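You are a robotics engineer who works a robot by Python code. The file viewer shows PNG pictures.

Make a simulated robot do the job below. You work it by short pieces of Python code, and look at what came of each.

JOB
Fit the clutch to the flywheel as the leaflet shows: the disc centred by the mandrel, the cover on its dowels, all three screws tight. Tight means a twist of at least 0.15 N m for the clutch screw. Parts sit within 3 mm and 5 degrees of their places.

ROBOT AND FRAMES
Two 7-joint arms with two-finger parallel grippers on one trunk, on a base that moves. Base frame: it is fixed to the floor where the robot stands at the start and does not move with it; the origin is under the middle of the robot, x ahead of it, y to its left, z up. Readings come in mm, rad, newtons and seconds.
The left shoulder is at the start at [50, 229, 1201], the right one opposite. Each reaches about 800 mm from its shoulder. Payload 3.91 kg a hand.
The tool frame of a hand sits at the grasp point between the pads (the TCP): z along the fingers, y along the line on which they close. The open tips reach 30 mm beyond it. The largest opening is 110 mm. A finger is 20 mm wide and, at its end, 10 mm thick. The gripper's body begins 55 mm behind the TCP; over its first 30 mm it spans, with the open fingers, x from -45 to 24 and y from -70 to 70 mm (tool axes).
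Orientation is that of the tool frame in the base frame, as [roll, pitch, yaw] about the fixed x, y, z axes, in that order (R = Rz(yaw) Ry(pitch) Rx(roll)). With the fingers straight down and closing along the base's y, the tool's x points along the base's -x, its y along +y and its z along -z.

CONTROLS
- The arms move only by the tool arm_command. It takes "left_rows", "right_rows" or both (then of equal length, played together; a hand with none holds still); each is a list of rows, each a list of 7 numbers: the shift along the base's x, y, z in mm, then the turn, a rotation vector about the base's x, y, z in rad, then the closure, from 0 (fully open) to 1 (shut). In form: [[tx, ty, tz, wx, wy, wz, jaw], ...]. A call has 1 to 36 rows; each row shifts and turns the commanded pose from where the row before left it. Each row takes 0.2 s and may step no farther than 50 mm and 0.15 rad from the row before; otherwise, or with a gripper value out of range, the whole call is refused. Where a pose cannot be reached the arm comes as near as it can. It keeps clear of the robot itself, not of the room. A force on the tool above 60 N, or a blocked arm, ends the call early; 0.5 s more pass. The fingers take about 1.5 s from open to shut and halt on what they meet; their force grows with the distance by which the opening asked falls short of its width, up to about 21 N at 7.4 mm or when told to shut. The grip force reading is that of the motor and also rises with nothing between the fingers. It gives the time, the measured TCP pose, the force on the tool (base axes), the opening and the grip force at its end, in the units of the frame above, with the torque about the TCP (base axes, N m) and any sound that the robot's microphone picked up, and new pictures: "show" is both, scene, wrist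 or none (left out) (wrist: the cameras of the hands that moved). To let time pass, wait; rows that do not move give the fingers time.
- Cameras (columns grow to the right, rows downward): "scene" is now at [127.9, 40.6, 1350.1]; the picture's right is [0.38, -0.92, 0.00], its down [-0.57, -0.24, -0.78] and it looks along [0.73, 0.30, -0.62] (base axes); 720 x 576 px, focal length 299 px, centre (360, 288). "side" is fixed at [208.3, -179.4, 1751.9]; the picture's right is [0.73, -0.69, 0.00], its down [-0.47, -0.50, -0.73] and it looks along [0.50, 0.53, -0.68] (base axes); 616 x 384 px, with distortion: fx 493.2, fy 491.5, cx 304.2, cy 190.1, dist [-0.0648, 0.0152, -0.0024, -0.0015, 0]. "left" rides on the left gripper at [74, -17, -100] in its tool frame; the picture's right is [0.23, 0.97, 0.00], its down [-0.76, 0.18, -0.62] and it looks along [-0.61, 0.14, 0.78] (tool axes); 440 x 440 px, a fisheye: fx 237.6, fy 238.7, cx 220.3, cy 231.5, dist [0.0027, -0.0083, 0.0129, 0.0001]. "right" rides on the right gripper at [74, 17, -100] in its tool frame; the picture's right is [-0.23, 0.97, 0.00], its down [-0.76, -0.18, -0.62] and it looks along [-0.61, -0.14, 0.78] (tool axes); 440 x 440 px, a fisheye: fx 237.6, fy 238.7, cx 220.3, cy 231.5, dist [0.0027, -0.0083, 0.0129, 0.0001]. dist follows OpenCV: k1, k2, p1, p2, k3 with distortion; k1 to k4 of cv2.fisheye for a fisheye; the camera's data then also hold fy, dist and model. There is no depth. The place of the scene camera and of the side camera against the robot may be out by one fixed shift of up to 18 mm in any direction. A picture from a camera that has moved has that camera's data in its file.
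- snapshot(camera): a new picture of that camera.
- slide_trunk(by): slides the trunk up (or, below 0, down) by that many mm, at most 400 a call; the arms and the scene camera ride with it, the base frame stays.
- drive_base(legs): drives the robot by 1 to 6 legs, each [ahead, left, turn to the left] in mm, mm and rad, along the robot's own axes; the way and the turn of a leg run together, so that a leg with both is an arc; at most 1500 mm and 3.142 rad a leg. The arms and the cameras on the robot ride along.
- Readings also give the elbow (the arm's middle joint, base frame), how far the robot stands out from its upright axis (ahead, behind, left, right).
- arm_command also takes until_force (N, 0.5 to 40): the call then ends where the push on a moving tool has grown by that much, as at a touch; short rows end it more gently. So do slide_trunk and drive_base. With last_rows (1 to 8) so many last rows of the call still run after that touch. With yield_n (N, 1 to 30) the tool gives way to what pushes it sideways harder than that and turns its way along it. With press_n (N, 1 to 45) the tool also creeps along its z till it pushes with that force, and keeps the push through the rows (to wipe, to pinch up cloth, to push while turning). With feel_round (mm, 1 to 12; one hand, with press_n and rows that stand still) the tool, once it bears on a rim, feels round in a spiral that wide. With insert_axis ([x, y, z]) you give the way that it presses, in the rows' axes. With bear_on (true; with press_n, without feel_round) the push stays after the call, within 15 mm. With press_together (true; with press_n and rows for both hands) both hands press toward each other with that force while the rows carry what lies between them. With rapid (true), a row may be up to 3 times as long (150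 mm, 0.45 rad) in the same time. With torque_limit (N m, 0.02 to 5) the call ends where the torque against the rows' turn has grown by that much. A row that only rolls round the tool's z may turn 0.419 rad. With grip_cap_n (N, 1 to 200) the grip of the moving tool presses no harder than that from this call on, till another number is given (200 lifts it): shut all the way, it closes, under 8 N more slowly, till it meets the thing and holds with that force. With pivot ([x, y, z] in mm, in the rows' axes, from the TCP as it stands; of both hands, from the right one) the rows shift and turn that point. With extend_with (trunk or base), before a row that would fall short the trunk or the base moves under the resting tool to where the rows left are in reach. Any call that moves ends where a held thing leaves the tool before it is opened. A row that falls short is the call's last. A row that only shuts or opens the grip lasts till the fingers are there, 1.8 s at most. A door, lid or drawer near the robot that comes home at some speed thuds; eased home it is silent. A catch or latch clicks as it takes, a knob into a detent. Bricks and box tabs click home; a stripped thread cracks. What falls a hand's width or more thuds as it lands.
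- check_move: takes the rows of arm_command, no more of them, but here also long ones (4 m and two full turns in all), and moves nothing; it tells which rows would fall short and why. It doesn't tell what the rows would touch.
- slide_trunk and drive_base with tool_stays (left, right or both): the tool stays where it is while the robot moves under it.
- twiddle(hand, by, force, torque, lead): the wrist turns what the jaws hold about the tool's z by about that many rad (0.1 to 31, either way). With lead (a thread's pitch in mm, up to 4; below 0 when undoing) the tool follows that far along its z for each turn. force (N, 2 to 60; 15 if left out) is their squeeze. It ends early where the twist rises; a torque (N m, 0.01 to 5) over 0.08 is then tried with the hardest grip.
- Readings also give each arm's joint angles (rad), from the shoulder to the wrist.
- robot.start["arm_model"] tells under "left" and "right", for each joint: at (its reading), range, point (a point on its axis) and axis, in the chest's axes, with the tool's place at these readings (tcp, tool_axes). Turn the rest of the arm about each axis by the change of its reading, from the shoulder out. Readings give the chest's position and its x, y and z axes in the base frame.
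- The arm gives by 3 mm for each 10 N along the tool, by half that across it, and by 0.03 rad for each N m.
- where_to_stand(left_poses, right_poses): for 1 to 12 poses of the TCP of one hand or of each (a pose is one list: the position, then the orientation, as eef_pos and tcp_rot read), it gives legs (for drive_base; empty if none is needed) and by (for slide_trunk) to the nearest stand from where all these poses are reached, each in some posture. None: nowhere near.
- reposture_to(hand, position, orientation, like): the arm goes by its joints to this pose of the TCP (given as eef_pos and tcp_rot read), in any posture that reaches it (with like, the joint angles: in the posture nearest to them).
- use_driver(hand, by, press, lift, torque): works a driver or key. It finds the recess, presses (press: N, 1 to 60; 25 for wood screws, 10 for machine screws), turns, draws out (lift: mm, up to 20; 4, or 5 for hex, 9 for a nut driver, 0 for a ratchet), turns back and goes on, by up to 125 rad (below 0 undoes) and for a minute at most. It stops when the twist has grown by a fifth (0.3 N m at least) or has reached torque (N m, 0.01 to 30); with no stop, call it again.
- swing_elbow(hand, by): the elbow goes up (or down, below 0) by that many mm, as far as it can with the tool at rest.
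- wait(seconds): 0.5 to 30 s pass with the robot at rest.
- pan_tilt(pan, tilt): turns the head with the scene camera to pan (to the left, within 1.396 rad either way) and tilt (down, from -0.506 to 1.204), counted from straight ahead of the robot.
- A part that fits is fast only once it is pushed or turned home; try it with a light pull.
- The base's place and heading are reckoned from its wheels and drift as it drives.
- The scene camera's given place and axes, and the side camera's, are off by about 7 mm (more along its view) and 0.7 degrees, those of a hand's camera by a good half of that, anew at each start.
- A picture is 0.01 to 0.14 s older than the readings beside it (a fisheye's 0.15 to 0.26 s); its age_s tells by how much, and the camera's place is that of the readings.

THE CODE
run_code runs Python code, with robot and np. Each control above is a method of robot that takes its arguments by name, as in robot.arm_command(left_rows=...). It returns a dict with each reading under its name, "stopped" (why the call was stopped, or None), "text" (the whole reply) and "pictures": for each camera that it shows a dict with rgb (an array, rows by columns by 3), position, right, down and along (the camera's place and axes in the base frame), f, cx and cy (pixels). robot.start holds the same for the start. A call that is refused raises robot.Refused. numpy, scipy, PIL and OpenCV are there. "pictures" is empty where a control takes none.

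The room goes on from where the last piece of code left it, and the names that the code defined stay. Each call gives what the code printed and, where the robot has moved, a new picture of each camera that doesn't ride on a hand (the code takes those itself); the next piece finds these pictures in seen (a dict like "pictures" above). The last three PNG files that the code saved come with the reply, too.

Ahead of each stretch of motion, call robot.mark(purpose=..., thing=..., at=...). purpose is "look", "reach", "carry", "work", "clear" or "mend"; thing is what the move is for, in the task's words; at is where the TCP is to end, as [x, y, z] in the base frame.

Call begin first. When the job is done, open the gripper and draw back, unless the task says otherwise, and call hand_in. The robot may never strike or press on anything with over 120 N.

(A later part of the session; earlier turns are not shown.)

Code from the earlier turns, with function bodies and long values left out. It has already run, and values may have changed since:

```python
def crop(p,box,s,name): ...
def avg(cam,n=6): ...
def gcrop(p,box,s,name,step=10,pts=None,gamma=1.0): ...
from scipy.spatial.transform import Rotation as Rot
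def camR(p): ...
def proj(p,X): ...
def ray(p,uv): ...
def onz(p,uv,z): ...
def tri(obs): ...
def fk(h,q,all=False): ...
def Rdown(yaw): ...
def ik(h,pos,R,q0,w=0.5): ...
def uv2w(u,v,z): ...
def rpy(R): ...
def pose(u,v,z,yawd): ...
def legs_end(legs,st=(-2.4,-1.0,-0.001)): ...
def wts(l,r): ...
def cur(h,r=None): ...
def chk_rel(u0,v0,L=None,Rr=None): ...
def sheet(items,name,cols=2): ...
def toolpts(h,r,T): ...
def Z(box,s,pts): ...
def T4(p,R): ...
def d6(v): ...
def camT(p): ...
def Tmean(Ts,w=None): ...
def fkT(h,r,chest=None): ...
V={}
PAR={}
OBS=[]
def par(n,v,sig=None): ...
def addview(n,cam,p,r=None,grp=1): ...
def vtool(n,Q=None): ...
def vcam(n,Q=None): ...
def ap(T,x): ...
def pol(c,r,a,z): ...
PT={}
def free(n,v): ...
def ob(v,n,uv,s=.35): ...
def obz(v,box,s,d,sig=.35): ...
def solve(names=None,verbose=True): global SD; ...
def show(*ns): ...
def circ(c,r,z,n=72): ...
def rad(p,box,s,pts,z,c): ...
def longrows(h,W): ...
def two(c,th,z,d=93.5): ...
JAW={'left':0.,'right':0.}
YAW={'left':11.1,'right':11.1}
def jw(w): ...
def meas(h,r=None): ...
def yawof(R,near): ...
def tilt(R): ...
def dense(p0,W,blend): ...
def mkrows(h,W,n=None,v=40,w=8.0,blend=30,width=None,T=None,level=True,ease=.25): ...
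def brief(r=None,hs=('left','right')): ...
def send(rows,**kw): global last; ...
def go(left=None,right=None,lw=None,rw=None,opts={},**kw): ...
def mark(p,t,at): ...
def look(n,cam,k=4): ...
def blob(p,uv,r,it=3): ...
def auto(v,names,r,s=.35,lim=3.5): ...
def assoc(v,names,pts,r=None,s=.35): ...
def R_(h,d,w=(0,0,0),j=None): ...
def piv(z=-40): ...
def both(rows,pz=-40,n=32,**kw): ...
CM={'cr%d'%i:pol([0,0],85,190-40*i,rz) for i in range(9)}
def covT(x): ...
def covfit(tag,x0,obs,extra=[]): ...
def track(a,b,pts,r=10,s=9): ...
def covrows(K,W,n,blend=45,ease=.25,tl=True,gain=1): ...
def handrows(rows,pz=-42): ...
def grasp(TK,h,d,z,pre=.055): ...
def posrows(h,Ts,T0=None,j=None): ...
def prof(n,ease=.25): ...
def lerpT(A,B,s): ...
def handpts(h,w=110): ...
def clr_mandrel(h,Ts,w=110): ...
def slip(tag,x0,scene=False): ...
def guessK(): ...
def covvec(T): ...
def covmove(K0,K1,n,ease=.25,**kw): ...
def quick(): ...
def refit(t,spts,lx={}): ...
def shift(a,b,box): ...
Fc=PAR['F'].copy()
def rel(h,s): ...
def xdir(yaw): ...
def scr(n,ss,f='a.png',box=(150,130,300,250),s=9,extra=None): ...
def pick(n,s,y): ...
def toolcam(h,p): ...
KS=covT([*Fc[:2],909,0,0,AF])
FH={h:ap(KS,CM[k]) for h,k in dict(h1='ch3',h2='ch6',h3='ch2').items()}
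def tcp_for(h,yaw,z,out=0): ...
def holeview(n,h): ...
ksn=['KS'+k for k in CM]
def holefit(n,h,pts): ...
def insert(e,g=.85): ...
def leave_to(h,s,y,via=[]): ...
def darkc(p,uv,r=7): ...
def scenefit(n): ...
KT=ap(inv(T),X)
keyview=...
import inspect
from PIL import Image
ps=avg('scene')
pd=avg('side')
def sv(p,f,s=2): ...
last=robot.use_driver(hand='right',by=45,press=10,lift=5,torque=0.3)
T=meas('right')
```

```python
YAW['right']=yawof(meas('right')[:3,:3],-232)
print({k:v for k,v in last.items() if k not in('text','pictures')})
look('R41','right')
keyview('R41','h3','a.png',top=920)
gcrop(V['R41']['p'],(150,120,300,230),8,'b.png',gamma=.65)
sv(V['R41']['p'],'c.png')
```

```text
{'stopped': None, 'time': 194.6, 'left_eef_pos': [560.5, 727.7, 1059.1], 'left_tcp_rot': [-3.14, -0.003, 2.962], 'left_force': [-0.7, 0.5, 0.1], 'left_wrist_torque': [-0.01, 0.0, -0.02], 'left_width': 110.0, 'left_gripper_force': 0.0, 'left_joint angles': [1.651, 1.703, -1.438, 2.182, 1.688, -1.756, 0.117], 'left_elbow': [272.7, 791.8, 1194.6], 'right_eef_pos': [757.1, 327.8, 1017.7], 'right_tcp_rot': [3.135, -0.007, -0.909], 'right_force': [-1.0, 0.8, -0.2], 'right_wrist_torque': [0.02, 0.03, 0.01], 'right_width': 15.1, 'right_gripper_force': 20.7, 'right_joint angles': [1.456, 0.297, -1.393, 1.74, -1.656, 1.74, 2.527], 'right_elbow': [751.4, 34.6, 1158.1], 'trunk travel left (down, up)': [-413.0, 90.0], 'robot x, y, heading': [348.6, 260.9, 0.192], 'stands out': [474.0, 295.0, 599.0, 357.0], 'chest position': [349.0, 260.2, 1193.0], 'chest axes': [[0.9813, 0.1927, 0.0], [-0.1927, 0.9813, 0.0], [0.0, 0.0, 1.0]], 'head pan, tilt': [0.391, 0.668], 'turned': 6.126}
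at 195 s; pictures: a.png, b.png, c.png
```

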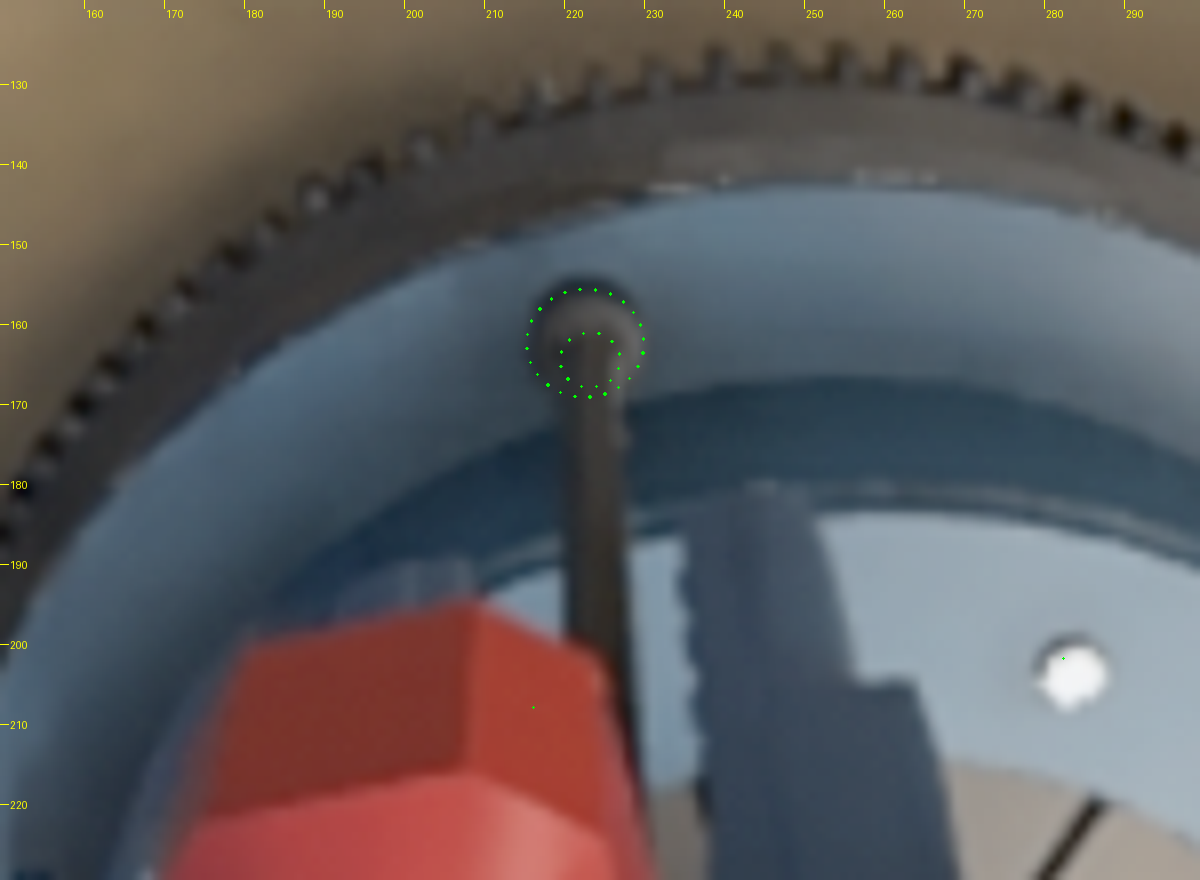

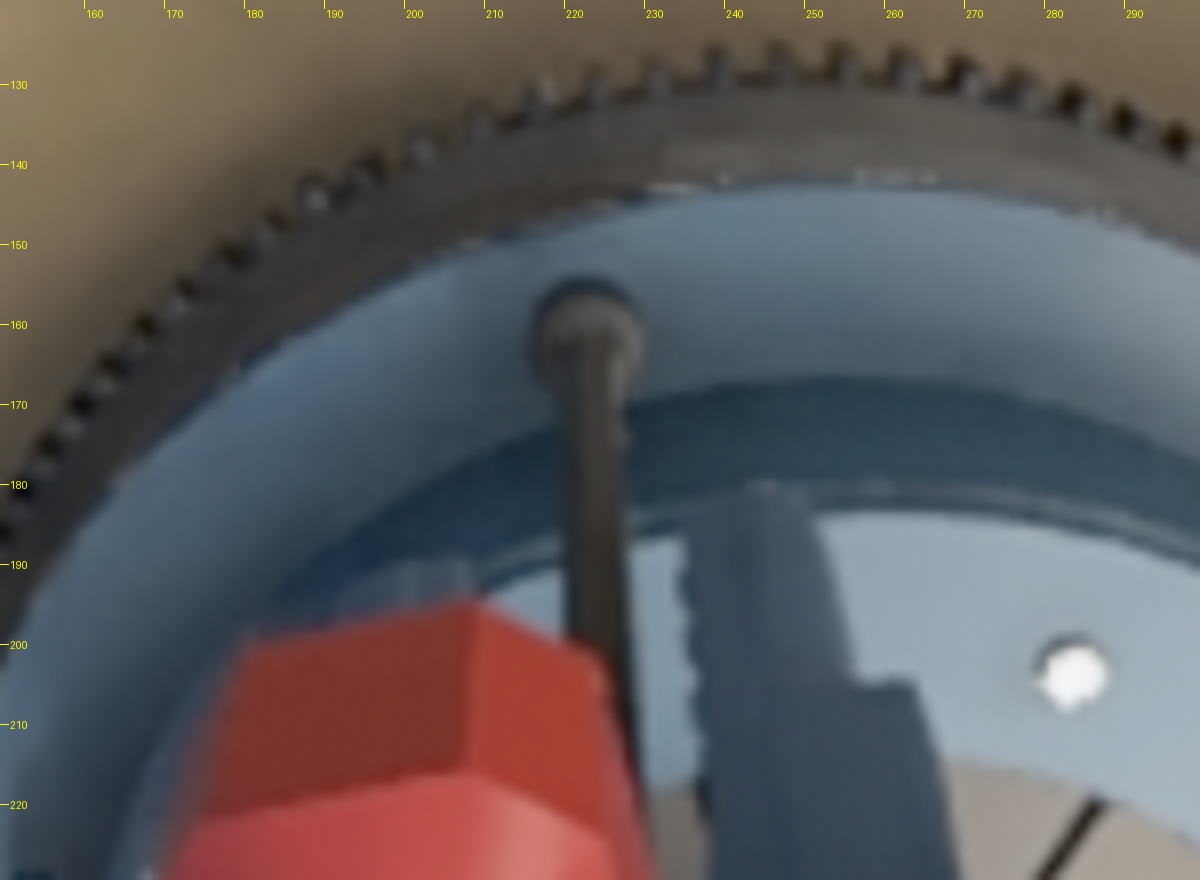

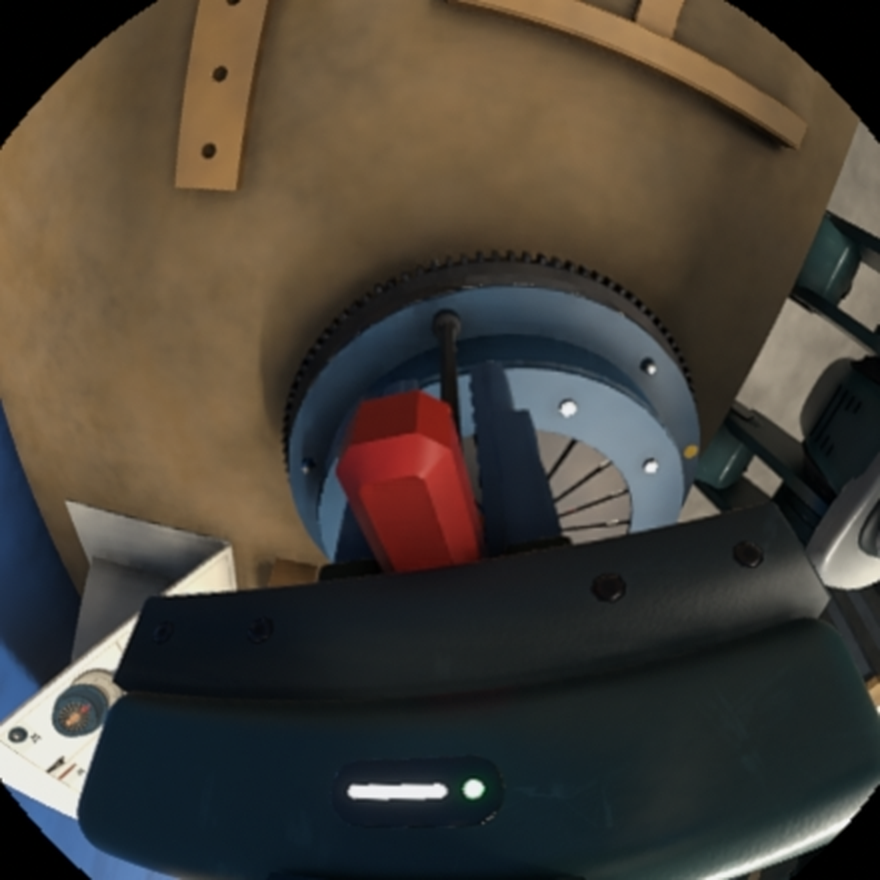

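```python
print(ksn)
P=np.array([ap(KS,CM[k]) for k in CM]); print(list(CM)); print(proj(vcam('R41'),P))
```

```text
['KScr0', 'KScr1', 'KScr2', 'KScr3', 'KScr4', 'KScr5', 'KScr6', 'KScr7', 'KScr8', 'KSch1', 'KSch2', 'KSch3', 'KSch4', 'KSch5', 'KSch6', 'KScy']
['cr0', 'cr1', 'cr2', 'cr3', 'cr4', 'cr5', 'cr6', 'cr7', 'cr8', 'ch1', 'ch2', 'ch3', 'ch4', 'ch5', 'ch6', 'cy']
[[323.31 268.9 ]
 [294.92 297.83]
 [253.37 310.87]
 [210.77 305.88]
 [179.57 282.66]
 [176.13 244.77]
 [216.16 207.94]
 [282.45 201.83]
 [323.63 230.82]
 [321.82 180.35]
 [222.5  158.15]
 [327.41 259.67]
 [251.41 301.25]
 [154.   228.97]
 [190.   289.4 ]
 [343.79 223.63]]
at 195 s; pictures: none, as the robot has not moved
```

```python
assoc('R41',ksn,[(283.6,203.6),(325.3,232.8),(345.3,225.7)])
solve(['v_R41'],False)
T=vtool('R41');print(PAR['v_R41'],T[:3,3],tilt(T[:3,:3])*1000,ap(T,KT))
keyview('R41','h3','a.png',top=920)
for z in (921,920,919,917): print(z,onz(vcam('R41'),(223.0,162.6),z))
```

```text
[ 0.67 -0.64  2.11  0.82  0.81 -0.04] [ 757.11  327.64 1015.84] [-9.44 -1.63 -0.02] [756.68 327.75 926.11]
921 [756.72 328.03 921.  ]
920 [756.54 328.38 920.  ]
919 [756.36 328.73 919.  ]
917 [756.   329.43 917.  ]
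at 195 s; pictures: a.png
```

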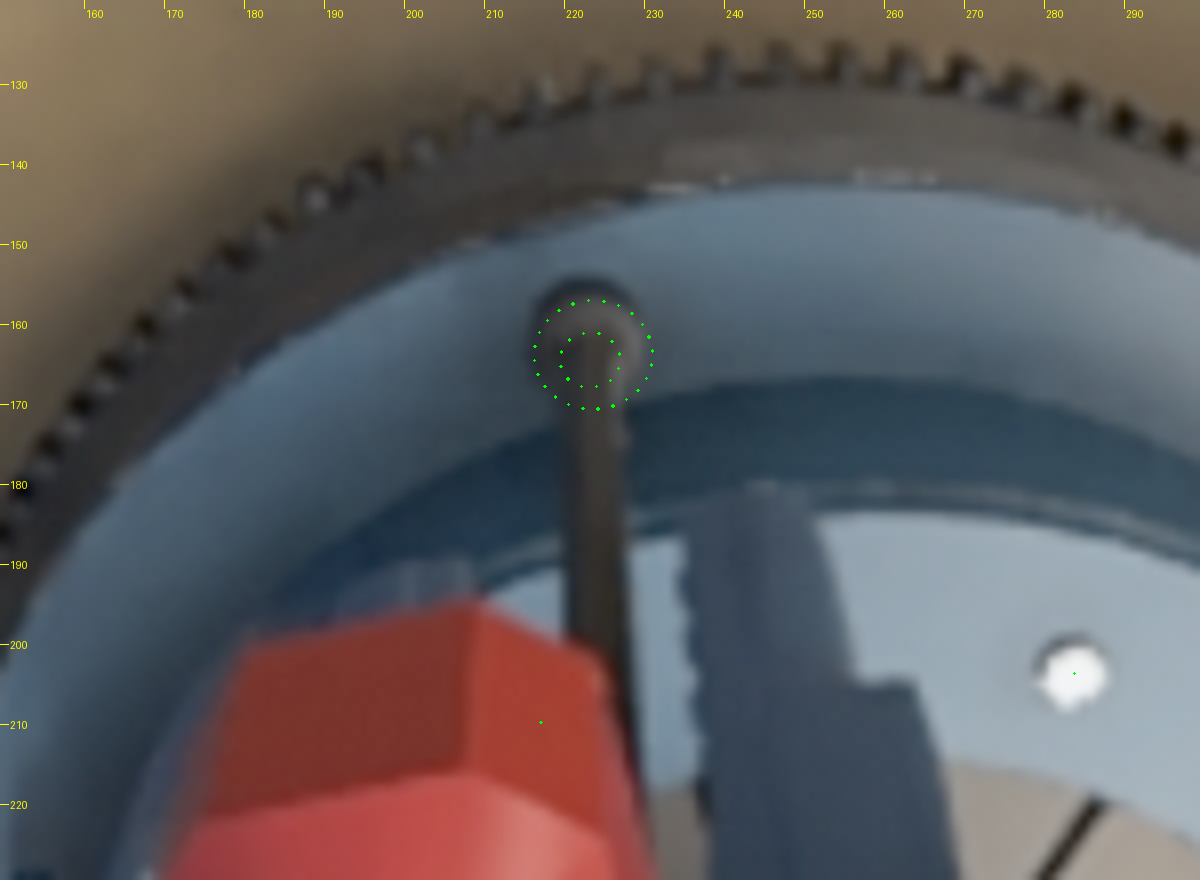

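```python
def drive(h,by=45,torque=.3,press=10,lift=5):
    global last
    T=meas('right');mark('work','clutch screw',T[:3,3])
    q0=last['right_joint angles'][6]
    last=robot.use_driver(hand='right',by=by,press=press,lift=lift,torque=torque)
    YAW['right']=yawof(meas('right')[:3,:3],YAW['right']-np.degrees(last['right_joint angles'][6]-q0))
    brief(hs=['right']);print('tip',ap(meas('right'),KT),'hole',FH[h],'elbow',last['right_elbow'])
drive('h3')
look('R42','right');keyview('R42','h3','a.png',top=918)
```

```text
t 240.5 stopped: the twist has grown chest [348.8, 260.2, 1193.5]
right [ 755.48  328.95 1004.49] yaw -193.60 tilt [ -3.8  -11.97] F [0.0, -0.5, 0.6] M [0.03, -0.01, -0.02] w 15.2 g 20.4 q [1.419, 0.298, -1.396, 1.751, -1.703, 1.728, 1.861]
  >> ['turned: 16.232', 'stopped: the twist has grown']
tip [755.51 328.99 914.75] hole [755.47 329.29 909.  ] elbow [750.3, 31.8, 1151.9]
at 240 s; pictures: scene, side, a.png
```

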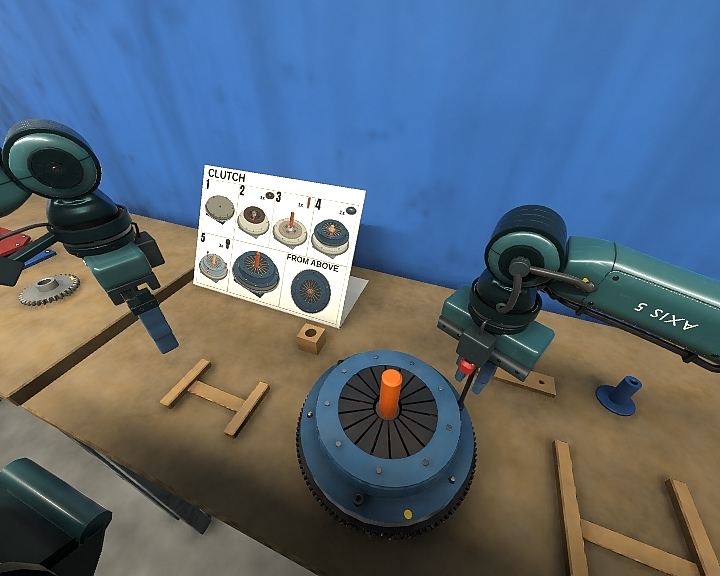

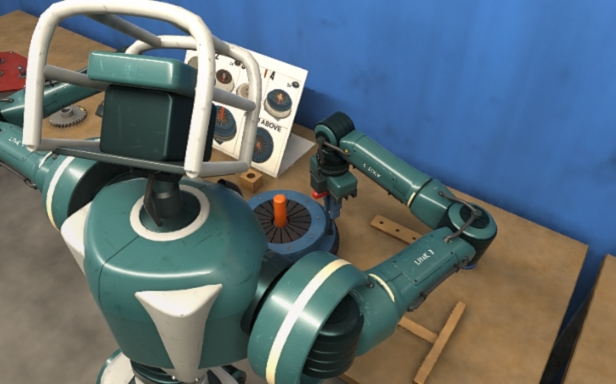

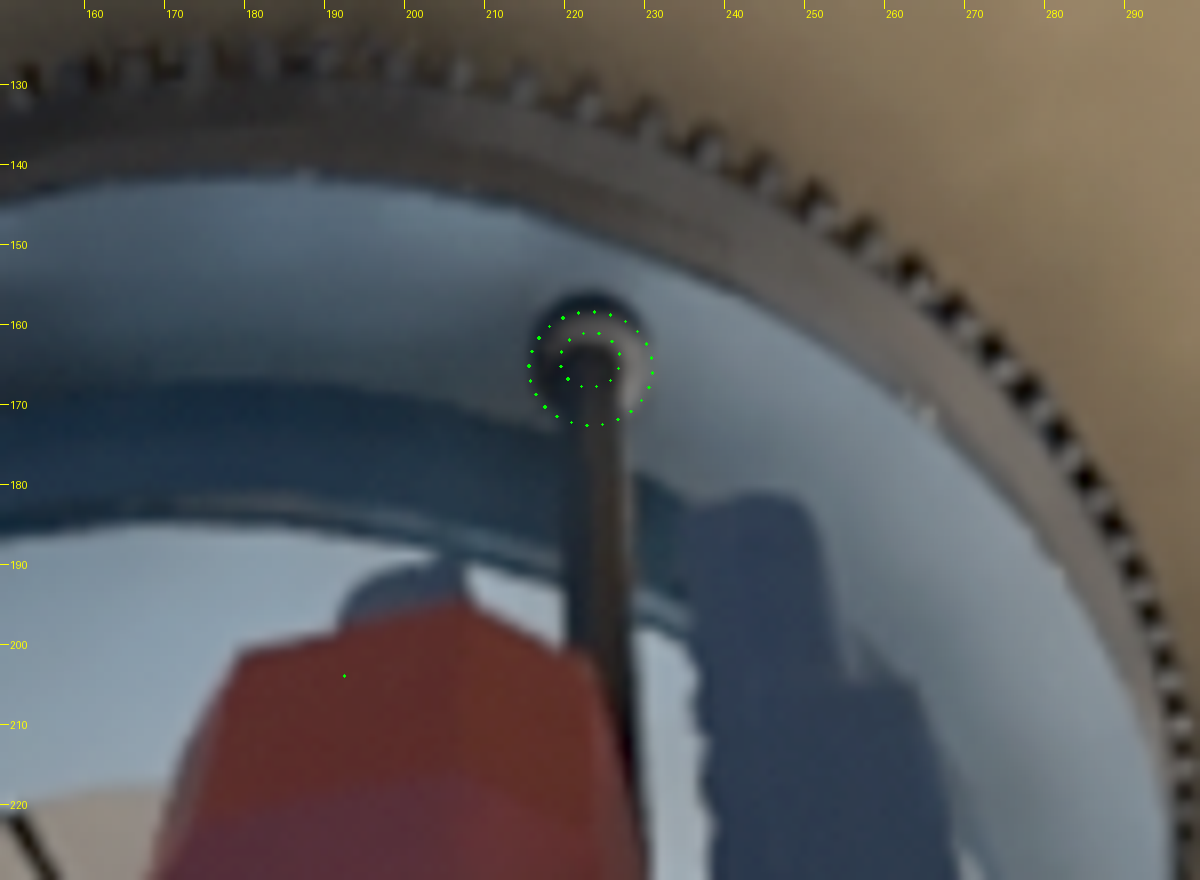

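```python
T=meas('right');p=T[:3,3];y0=YAW['right']
def tcp_for(tip,yaw): return np.array(tip)-Rdown(np.radians(yaw))@np.array(KT)
y2=-110
t2=tcp_for([*FH['h2'][:2],927.5],y2);print(t2)
mid=(FH['h2']+FH['h3'])[:2]/2; out=(mid-Fc[:2])/np.linalg.norm(mid-Fc[:2])
W2=[[p[0],p[1],1020,y0],[p[0],p[1],1052,y0+4],[*(mid+out*15),1054,(y0+y2)/2],[t2[0],t2[1],1052,y2-3],[*t2,y2]]
rows=mkrows('right',W2,v=22,w=8,blend=15)
print(len(rows));print(np.round(np.cumsum(np.array(rows)[:,:6],0)+np.r_[p,0,0,0],2))
print(robot.check_move(right_rows=rows)['text'])
d=t2-p
base=[[0,0,45,0,0,0,1],[d[0],d[1],0,0,0,np.radians(y2-y0),1],[0,0,d[2]-45,0,0,0,1]]
for a in (-2.8,-2,-1,1,2,3,3.5):
    print(a,robot.check_move(right_rows=[[float(x) for x in r] for r in base+[[0,0,0,0,0,a,1]]])['text'])
```

```text
[ 717.06  522.1  1017.23]
18
[[ 755.48  328.95 1006.8     0.      0.      0.  ]
 [ 755.48  328.95 1013.73    0.      0.      0.  ]
 [ 755.48  328.95 1025.27    0.      0.      0.01]
 [ 755.46  329.35 1041.41    0.      0.      0.05]
 [ 754.76  343.86 1052.3    -0.      0.      0.17]
 [ 753.81  363.69 1052.7    -0.      0.      0.3 ]
 [ 752.86  383.53 1053.1    -0.      0.01    0.43]
 [ 751.91  403.37 1053.5    -0.      0.01    0.56]
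 [ 750.47  423.07 1053.83   -0.      0.01    0.7 ]
 [ 745.8   441.88 1053.71   -0.      0.01    0.83]
 [ 739.25  460.18 1053.32   -0.      0.01    0.96]
 [ 732.7   478.47 1052.93   -0.      0.01    1.09]
 [ 726.14  496.76 1052.54   -0.01    0.01    1.22]
 [ 719.68  514.8  1050.96   -0.01    0.01    1.36]
 [ 717.08  522.05 1038.01   -0.01    0.01    1.43]
 [ 717.06  522.1  1026.47   -0.01    0.01    1.45]
 [ 717.06  522.1  1019.54   -0.      0.01    1.46]
 [ 717.06  522.1  1017.23   -0.      0.01    1.46]]
every row is in reach
-2.8 right hand would fall short: row 4 (row 4: joint 2, 7 at its end (1 is at the shoulder); short by 1.0 mm and 0.07 rad; another posture of the arm reaches the last pose; with extend_with the robot looks for a place from which the rows are in reach)
-2 every row is in reach
-1 every row is in reach
1 every row is in reach
2 every row is in reach
3 every row is in reach
3.5 right hand would fall short: row 4 (row 4: joint 7 at its end (1 is at the shoulder); short by 1.0 mm and 0.14 rad; another posture of the arm reaches the last pose; with extend_with the robot looks for a place from which the rows are in reach)
at 240 s; pictures: scene, side
```

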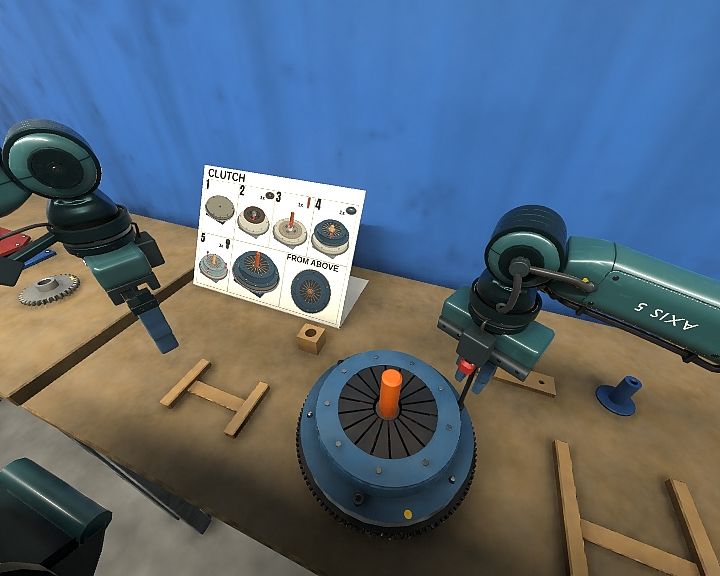

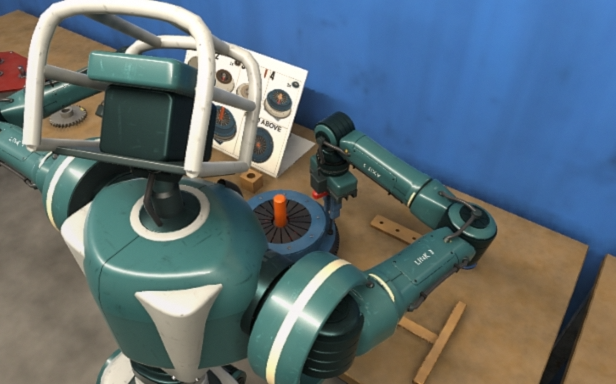

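```python
mark('carry','hex key',t2)
send({'right':rows})
look('R43','right');keyview('R43','h2','a.png',top=921)
print('tip',ap(meas('right'),KT),FH['h2'])
sv(V['R43']['p'],'b.png')
print(dict(zip(CM,proj(vcam('R43'),P).round(1).tolist())))
```

```text
t 244.7 stopped: None chest [348.2, 260.8, 1192.3]
right [ 718.5   520.95 1017.66] yaw -109.97 tilt [2.32 3.21] F [-0.1, -0.2, -0.3] M [0.02, -0.01, -0.03] w 15.3 g 20.8 q [1.553, -0.344, -1.489, 1.031, -1.627, 1.635, 0.344]
  >> ["right joints allow a turn about the tool's z of: [2.618, -3.316]"]
tip [717.71 520.17 927.92] [716.56 521.11 909.  ]
{'cr0': [204.8, 303.9], 'cr1': [174.4, 279.8], 'cr2': [172.1, 241.9], 'cr3': [213.4, 206.4], 'cr4': [279.9, 202.5], 'cr5': [320.1, 232.8], 'cr6': [318.4, 270.7], 'cr7': [289.1, 298.6], 'cr8': [247.2, 310.2], 'ch1': [264.7, 297.7], 'ch2': [322.8, 261.6], 'ch3': [184.6, 286.8], 'ch4': [153.5, 211.6], 'ch5': [324.8, 188.4], 'ch6': [221.4, 156.7], 'cy': [218.9, 301.6]}
at 245 s; pictures: scene, side, a.png, b.png
```

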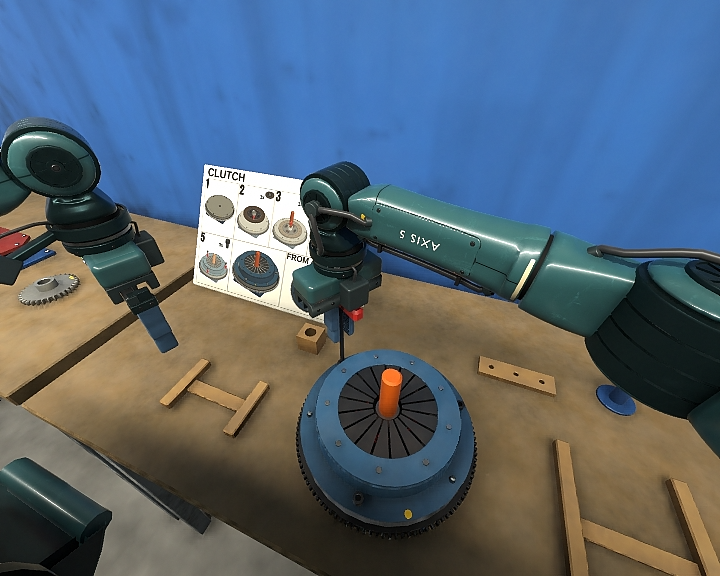

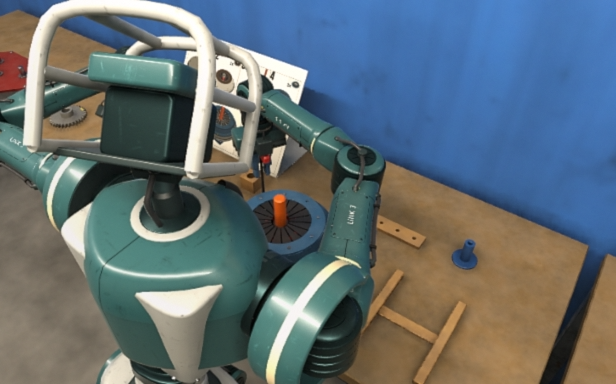

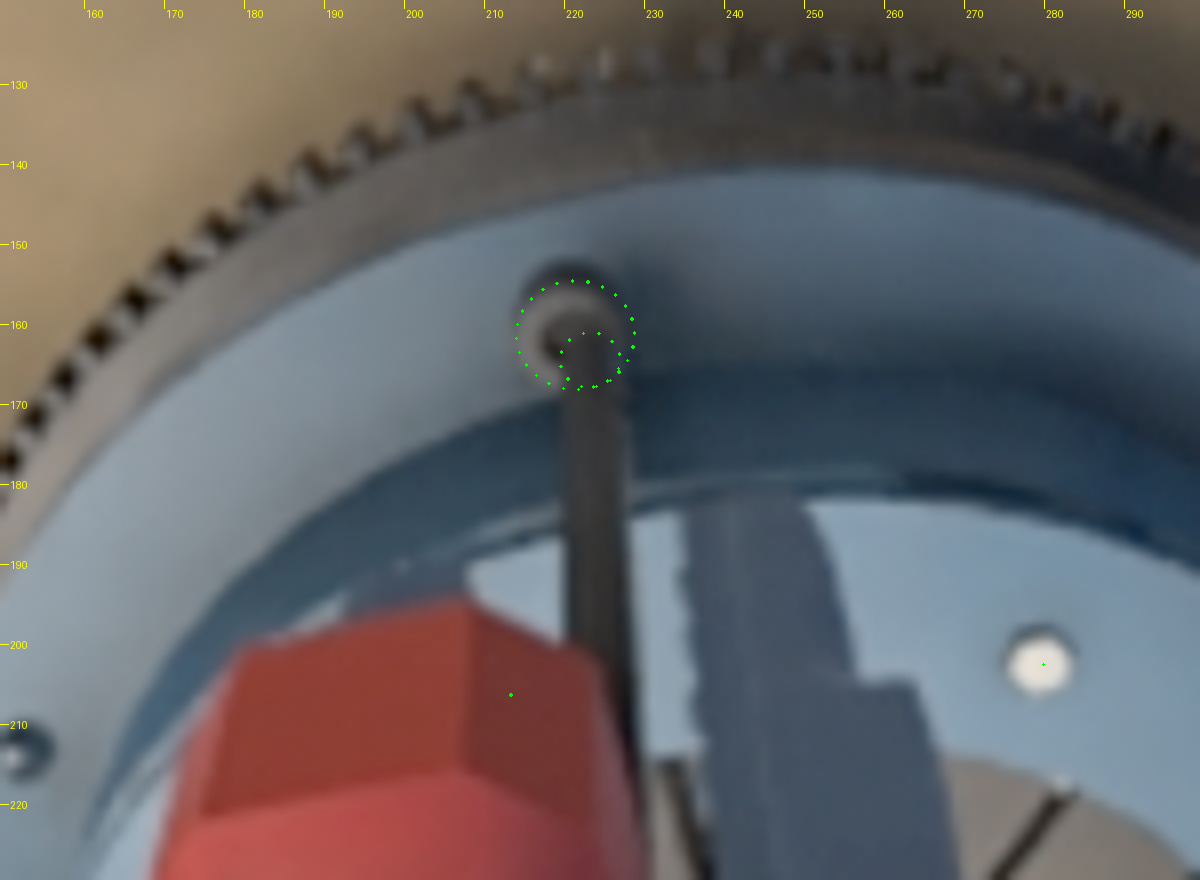

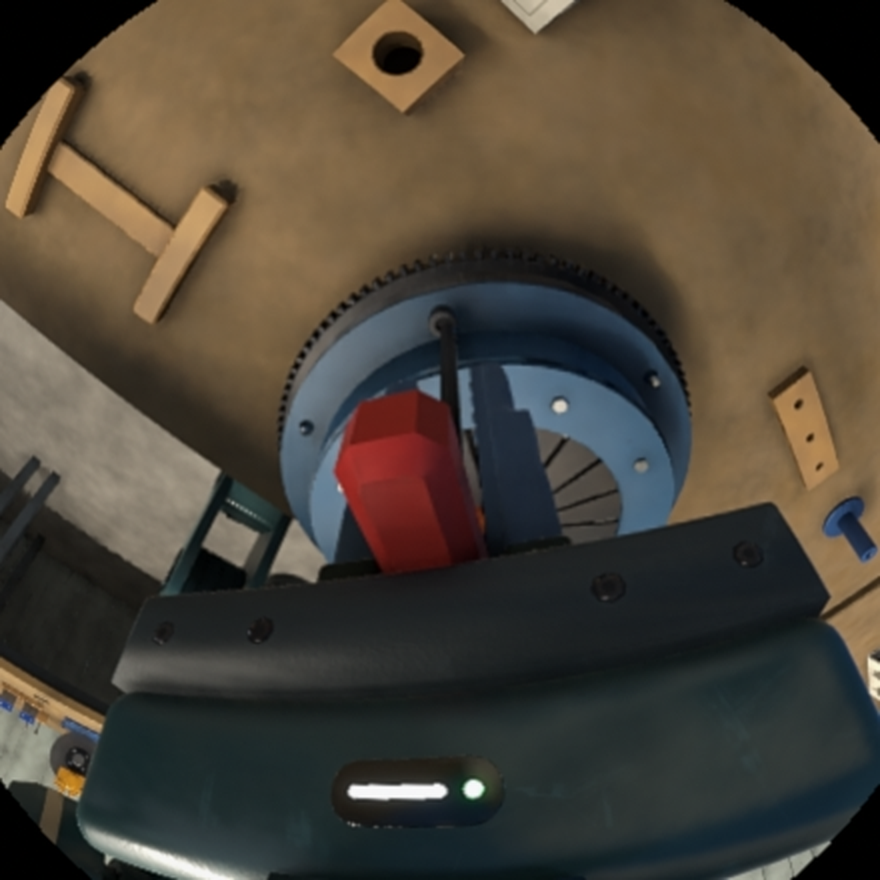

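```python
s=onz(vcam('R43'),(221.0,161.9),921);tip=ap(vtool('R43'),KT);d=s-tip;print(s,tip,d)
mark('reach','clutch screw',meas('right')[:3,3]+[d[0],d[1],-2])
send({'right':[R_('right',[d[0]/2,d[1]/2,-1])]*2})
tip=ap(meas('right'),KT);print('tip',tip,'off',s-tip)
if np.linalg.norm((s-tip)[:2])<1.5:
    drive('h2')
look('R44','right');keyview('R44','h2','a.png',top=918)
```

```text
[716.01 520.97 921.  ] [717.92 520.35 928.34] [-1.91  0.62 -7.34]
t 245.5 stopped: None chest [348.2, 260.7, 1192.3]
right [ 715.61  522.12 1014.72] yaw -110.03 tilt [1.36 2.82] F [-0.2, -0.2, -0.6] M [-0.01, 0.0, 0.02] w 15.3 g 21.1 q [1.548, -0.347, -1.494, 1.035, -1.63, 1.632, 0.353]
  >> ["right joints allow a turn about the tool's z of: [2.618, -3.316]"]
tip [714.85 521.25 924.99] off [ 1.15 -0.29 -3.99]
t 286.7 stopped: the bit has found no recess chest [348.1, 260.8, 1192.3]
right [ 716.37  522.06 1014.37] yaw -226.99 tilt [-17.13  -9.14] F [0.7, 0.8, -1.2] M [-0.01, -0.03, -0.02] w 15.3 g 20.8 q [1.625, -0.356, -1.599, 1.023, -1.513, 1.573, 2.393]
  >> ['turned: 1.937', 'stopped: the bit has found no recess']
tip [716.54 521.42 924.63] hole [716.56 521.11 909.  ] elbow [697.3, 225.2, 1204.4]
at 287 s; pictures: scene, side, a.png
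```

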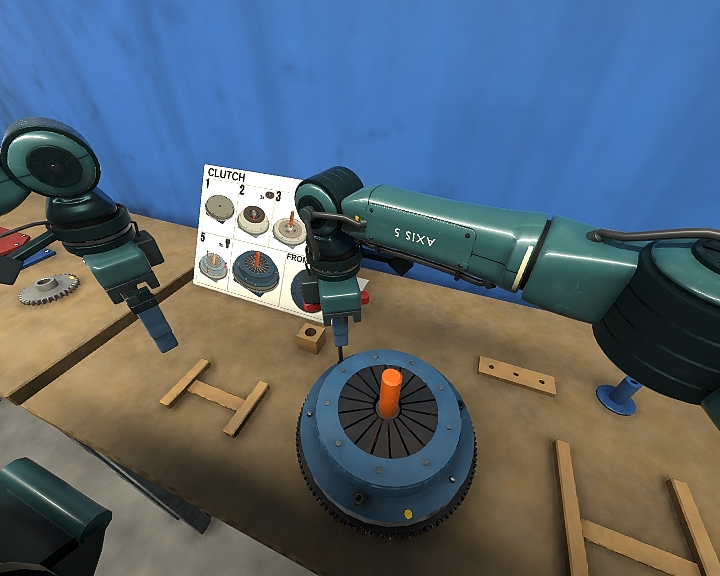

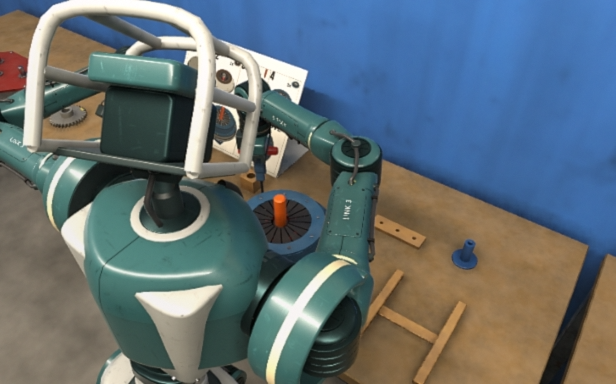

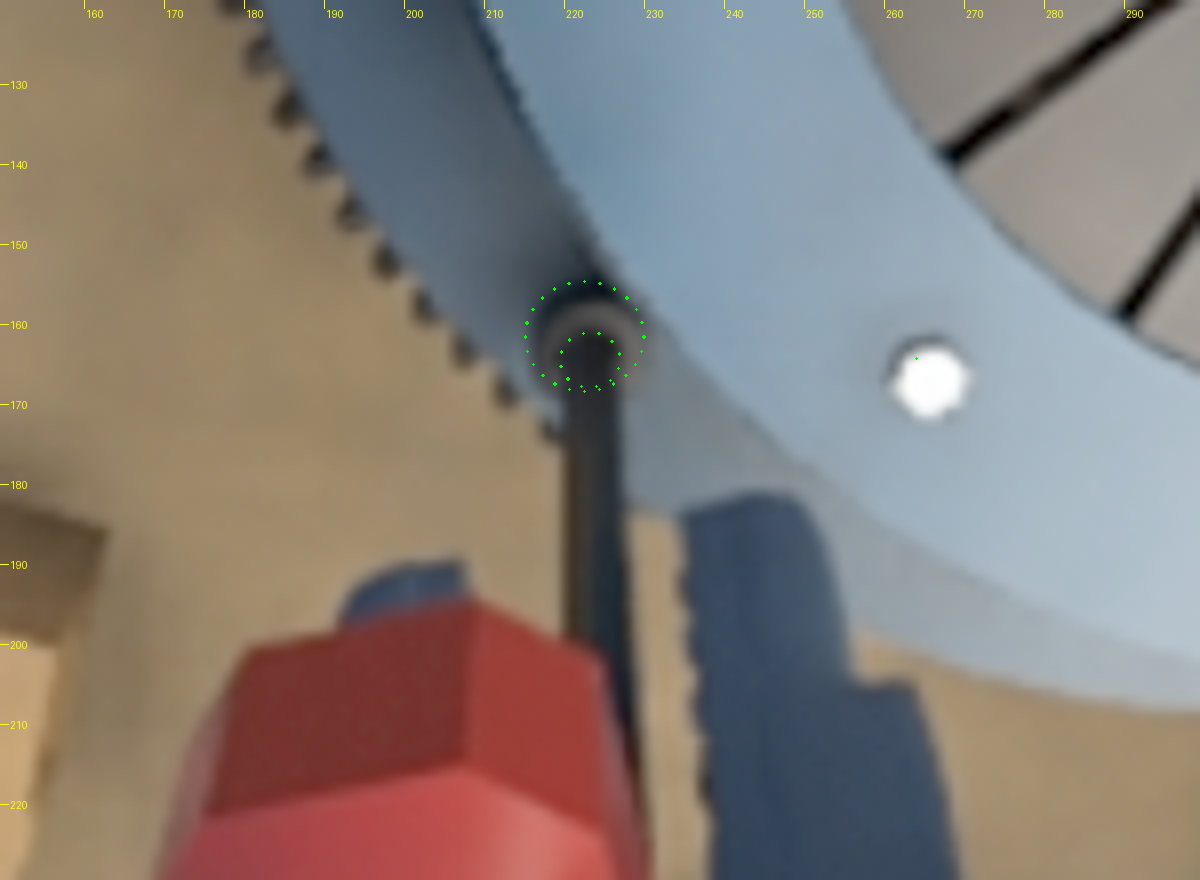

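```python
sv(V['R44']['p'],'b.png')
gcrop(V['R44']['p'],(200,145,250,185),24,'c.png',gamma=.5)
print(dict(zip(CM,proj(vcam('R44'),P).round(1).tolist())))
print(last['text'])
look('S44','scene');gcrop(V['S44']['p'],(310,320,380,380),16,'a.png',gamma=.6,pts=proj(vcam('S44'),circ(FH['h2'],6.5,921,16)))
```

```text
{'cr0': [416.0, 122.4], 'cr1': [380.4, 170.7], 'cr2': [324.5, 187.9], 'cr3': [264.1, 164.3], 'cr4': [225.0, 98.7], 'cr5': [238.5, 19.2], 'cr6': [304.2, -23.7], 'cr7': [378.4, -4.7], 'cr8': [418.6, 56.2], 'ch1': [400.9, 20.0], 'ch2': [300.8, -40.0], 'ch3': [403.8, 138.4], 'ch4': [307.1, 196.1], 'ch5': [193.9, 34.5], 'ch6': [222.5, 158.2], 'cy': [421.7, 87.1]}
time: 286.7
left_eef_pos: [560.4, 727.7, 1059.1]
left_tcp_rot: [-3.14, -0.003, 2.962]
left_force: [-0.6, -0.5, -0.4]
left_wrist_torque: [-0.01, -0.02, -0.01]
left_width: 110.0
left_gripper_force: 0.1
left_joint angles: [1.653, 1.703, -1.436, 2.182, 1.689, -1.758, 0.117]
left_elbow: [274.2, 795.9, 1193.8]
right_eef_pos: [716.5, 522.5, 1014.4]
right_tcp_rot: [3.135, -0.019, -0.819]
right_force: [0.7, 0.8, -1.2]
right_wrist_torque: [-0.01, -0.03, -0.02]
right_width: 15.3
right_gripper_force: 20.8
right_joint angles: [1.625, -0.356, -1.599, 1.023, -1.513, 1.573, 2.393]
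right_elbow: [697.3, 225.2, 1204.4]
trunk travel left (down, up): [-412.0, 91.0]
robot x, y, heading: [348.6, 260.9, 0.192]
stands out: [471.0, 295.0, 599.0, 295.0]
chest position: [348.1, 260.8, 1192.3]
chest axes: [[0.9813, 0.1927, 0.0], [-0.1927, 0.9813, 0.0], [0.0, 0.0, 1.0]]
head pan, tilt: [0.391, 0.668]
turned: 1.937
stopped: the bit has found no recess
at 287 s; pictures: b.png, c.png, a.png
```

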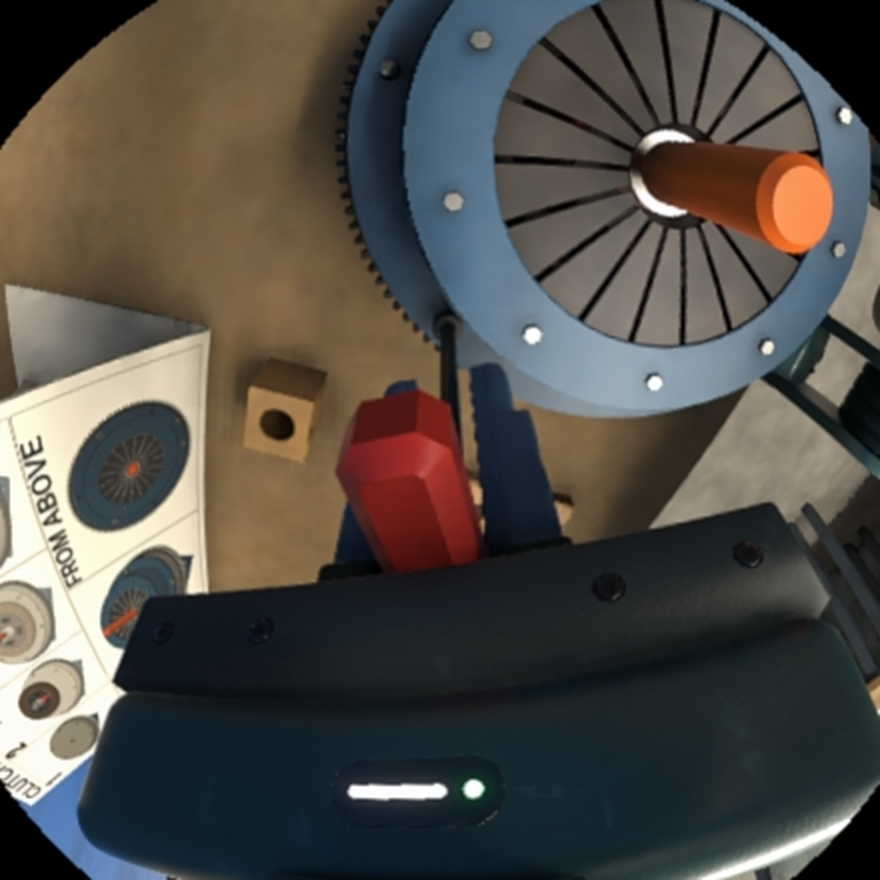

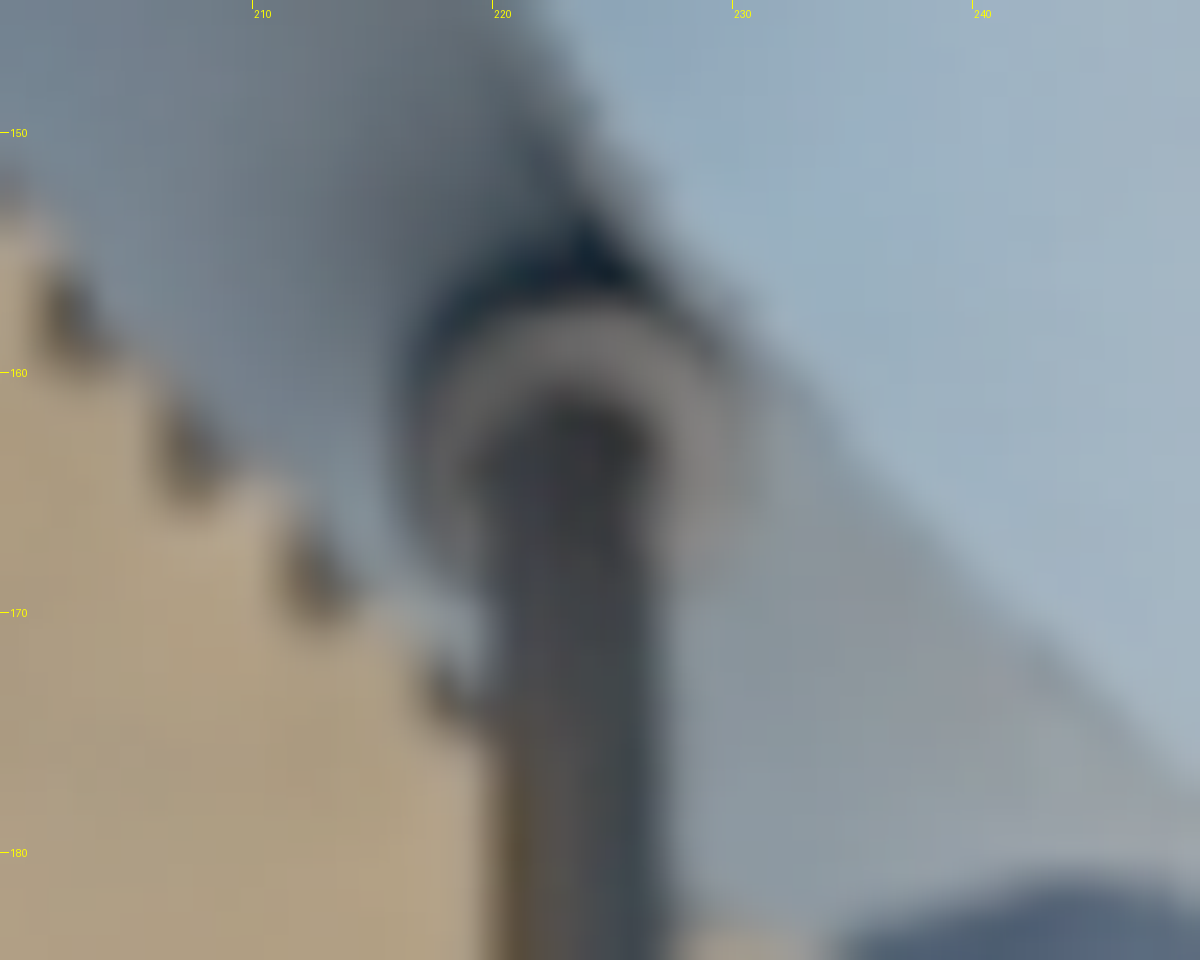

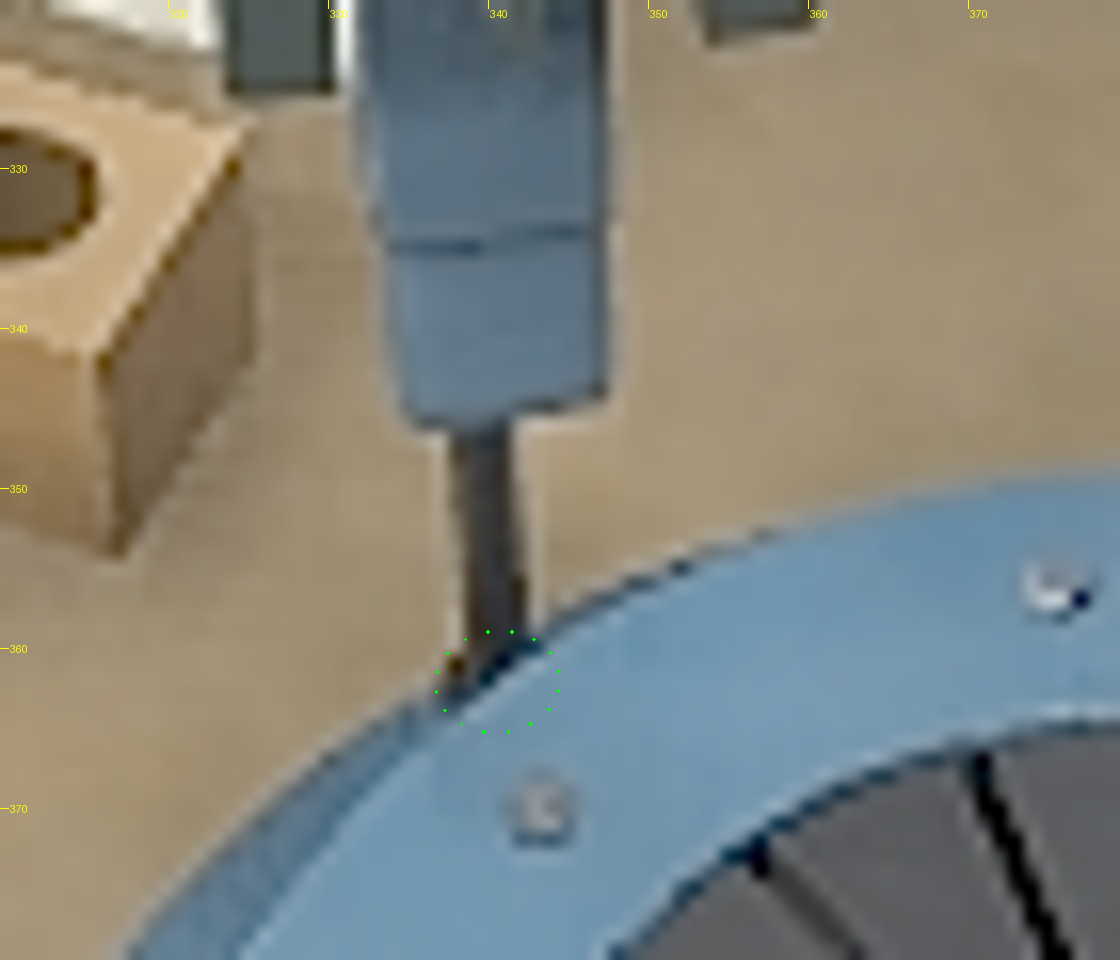

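```python
assoc('R44',ksn[:9],[(419.3,124.6),(383.2,173.4),(327.1,191.0),(265.7,167.0),(226.5,100.6),(240.2,19.8),(422.5,58.0)])
solve(['v_R44'],False)
T=vtool('R44');print(PAR['v_R44'],SD['v_R44'],T[:3,3],tilt(T[:3,:3])*1000,ap(T,KT))
print([(o[1],(proj(vcam('R44'),[PT[o[1]](PAR)])[0]-o[2]).round(1).tolist()) for o in OBS if o[0]=='R44'])
for z in (922,921,920): print(z,onz(vcam('R44'),(223.6,163.8),z))
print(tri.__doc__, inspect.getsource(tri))
assoc('R43',ksn[:9],[(279.5,202.4),(320.5,232.6)]);solve(['v_R43'],False);print(PAR['v_R43'])
for z in (922,921,920): print(z,onz(vcam('R43'),(221.0,161.9),z))
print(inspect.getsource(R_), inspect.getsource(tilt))
print(T4(*cur('right',last)), fkT('right',last))
```

```text
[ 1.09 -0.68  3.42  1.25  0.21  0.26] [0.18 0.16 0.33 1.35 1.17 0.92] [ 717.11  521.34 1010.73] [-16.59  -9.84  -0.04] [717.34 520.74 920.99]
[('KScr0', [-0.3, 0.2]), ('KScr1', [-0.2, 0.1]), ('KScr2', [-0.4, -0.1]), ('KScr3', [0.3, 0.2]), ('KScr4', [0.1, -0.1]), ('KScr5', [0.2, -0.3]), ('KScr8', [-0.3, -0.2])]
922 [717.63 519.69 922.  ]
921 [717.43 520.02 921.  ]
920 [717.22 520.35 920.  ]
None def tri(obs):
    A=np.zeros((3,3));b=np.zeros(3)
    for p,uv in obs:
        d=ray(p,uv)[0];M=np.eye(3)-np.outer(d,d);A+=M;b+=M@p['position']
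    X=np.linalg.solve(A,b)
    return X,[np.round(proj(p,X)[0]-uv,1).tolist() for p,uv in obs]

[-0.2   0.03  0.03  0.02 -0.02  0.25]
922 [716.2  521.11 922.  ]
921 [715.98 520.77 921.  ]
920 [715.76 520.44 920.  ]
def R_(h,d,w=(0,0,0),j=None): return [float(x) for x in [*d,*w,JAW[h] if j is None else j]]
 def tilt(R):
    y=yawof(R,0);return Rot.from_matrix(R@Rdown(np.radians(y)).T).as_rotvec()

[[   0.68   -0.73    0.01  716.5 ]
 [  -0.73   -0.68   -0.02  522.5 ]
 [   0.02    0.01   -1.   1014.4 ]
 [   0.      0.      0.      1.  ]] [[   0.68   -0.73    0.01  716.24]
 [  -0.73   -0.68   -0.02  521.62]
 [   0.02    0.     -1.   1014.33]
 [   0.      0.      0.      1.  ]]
at 287 s; pictures: none, as the robot has not moved
```

```python
def relevel(view,shift):
    T=vtool(view);tl=tilt(T[:3,:3]);tl[2]=0
    piv=T[:3,:3]@np.array(KT)
    d=np.array(shift,float)+piv-Rot.from_rotvec(-tl).apply(piv)
    mark('mend','clutch screw',meas('right')[:3,3]+d)
    send({'right':[R_('right',d/3,-tl/3)]*3})
    print('tip',ap(meas('right'),KT))
relevel('R44',[-0.2,-0.4,3.5])
look('R45','right')
pp=proj(vcam('R45'),P);print(dict(zip(CM,pp.round(1).tolist())))
keyview('R45','h2','a.png',top=921);sv(V['R45']['p'],'b.png')
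gcrop(V['R45']['p'],(200,145,250,185),24,'c.png',gamma=.5)
```

```text
t 287.8 stopped: None chest [348.1, 260.9, 1192.3]
right [ 717.1   520.69 1017.53] yaw -227.11 tilt [-0.43  2.26] F [-0.2, -0.5, -0.7] M [-0.01, 0.02, 0.0] w 15.3 g 21.1 q [1.625, -0.34, -1.587, 1.037, -1.506, 1.567, 2.393]
  >> ["right joints allow a turn about the tool's z of: [0.524, -5.411]"]
tip [716.25 521.55 927.8 ]
{'cr0': [414.8, 121.5], 'cr1': [379.1, 168.9], 'cr2': [323.6, 185.7], 'cr3': [264.2, 162.6], 'cr4': [225.8, 98.3], 'cr5': [239.0, 19.5], 'cr6': [304.5, -23.5], 'cr7': [378.5, -4.7], 'cr8': [418.1, 55.9], 'ch1': [401.0, 19.1], 'ch2': [301.3, -40.9], 'ch3': [402.9, 136.6], 'ch4': [306.6, 193.2], 'ch5': [194.6, 33.9], 'ch6': [223.1, 156.0], 'cy': [421.1, 85.9]}
at 288 s; pictures: scene, side, a.png, b.png, c.png
```

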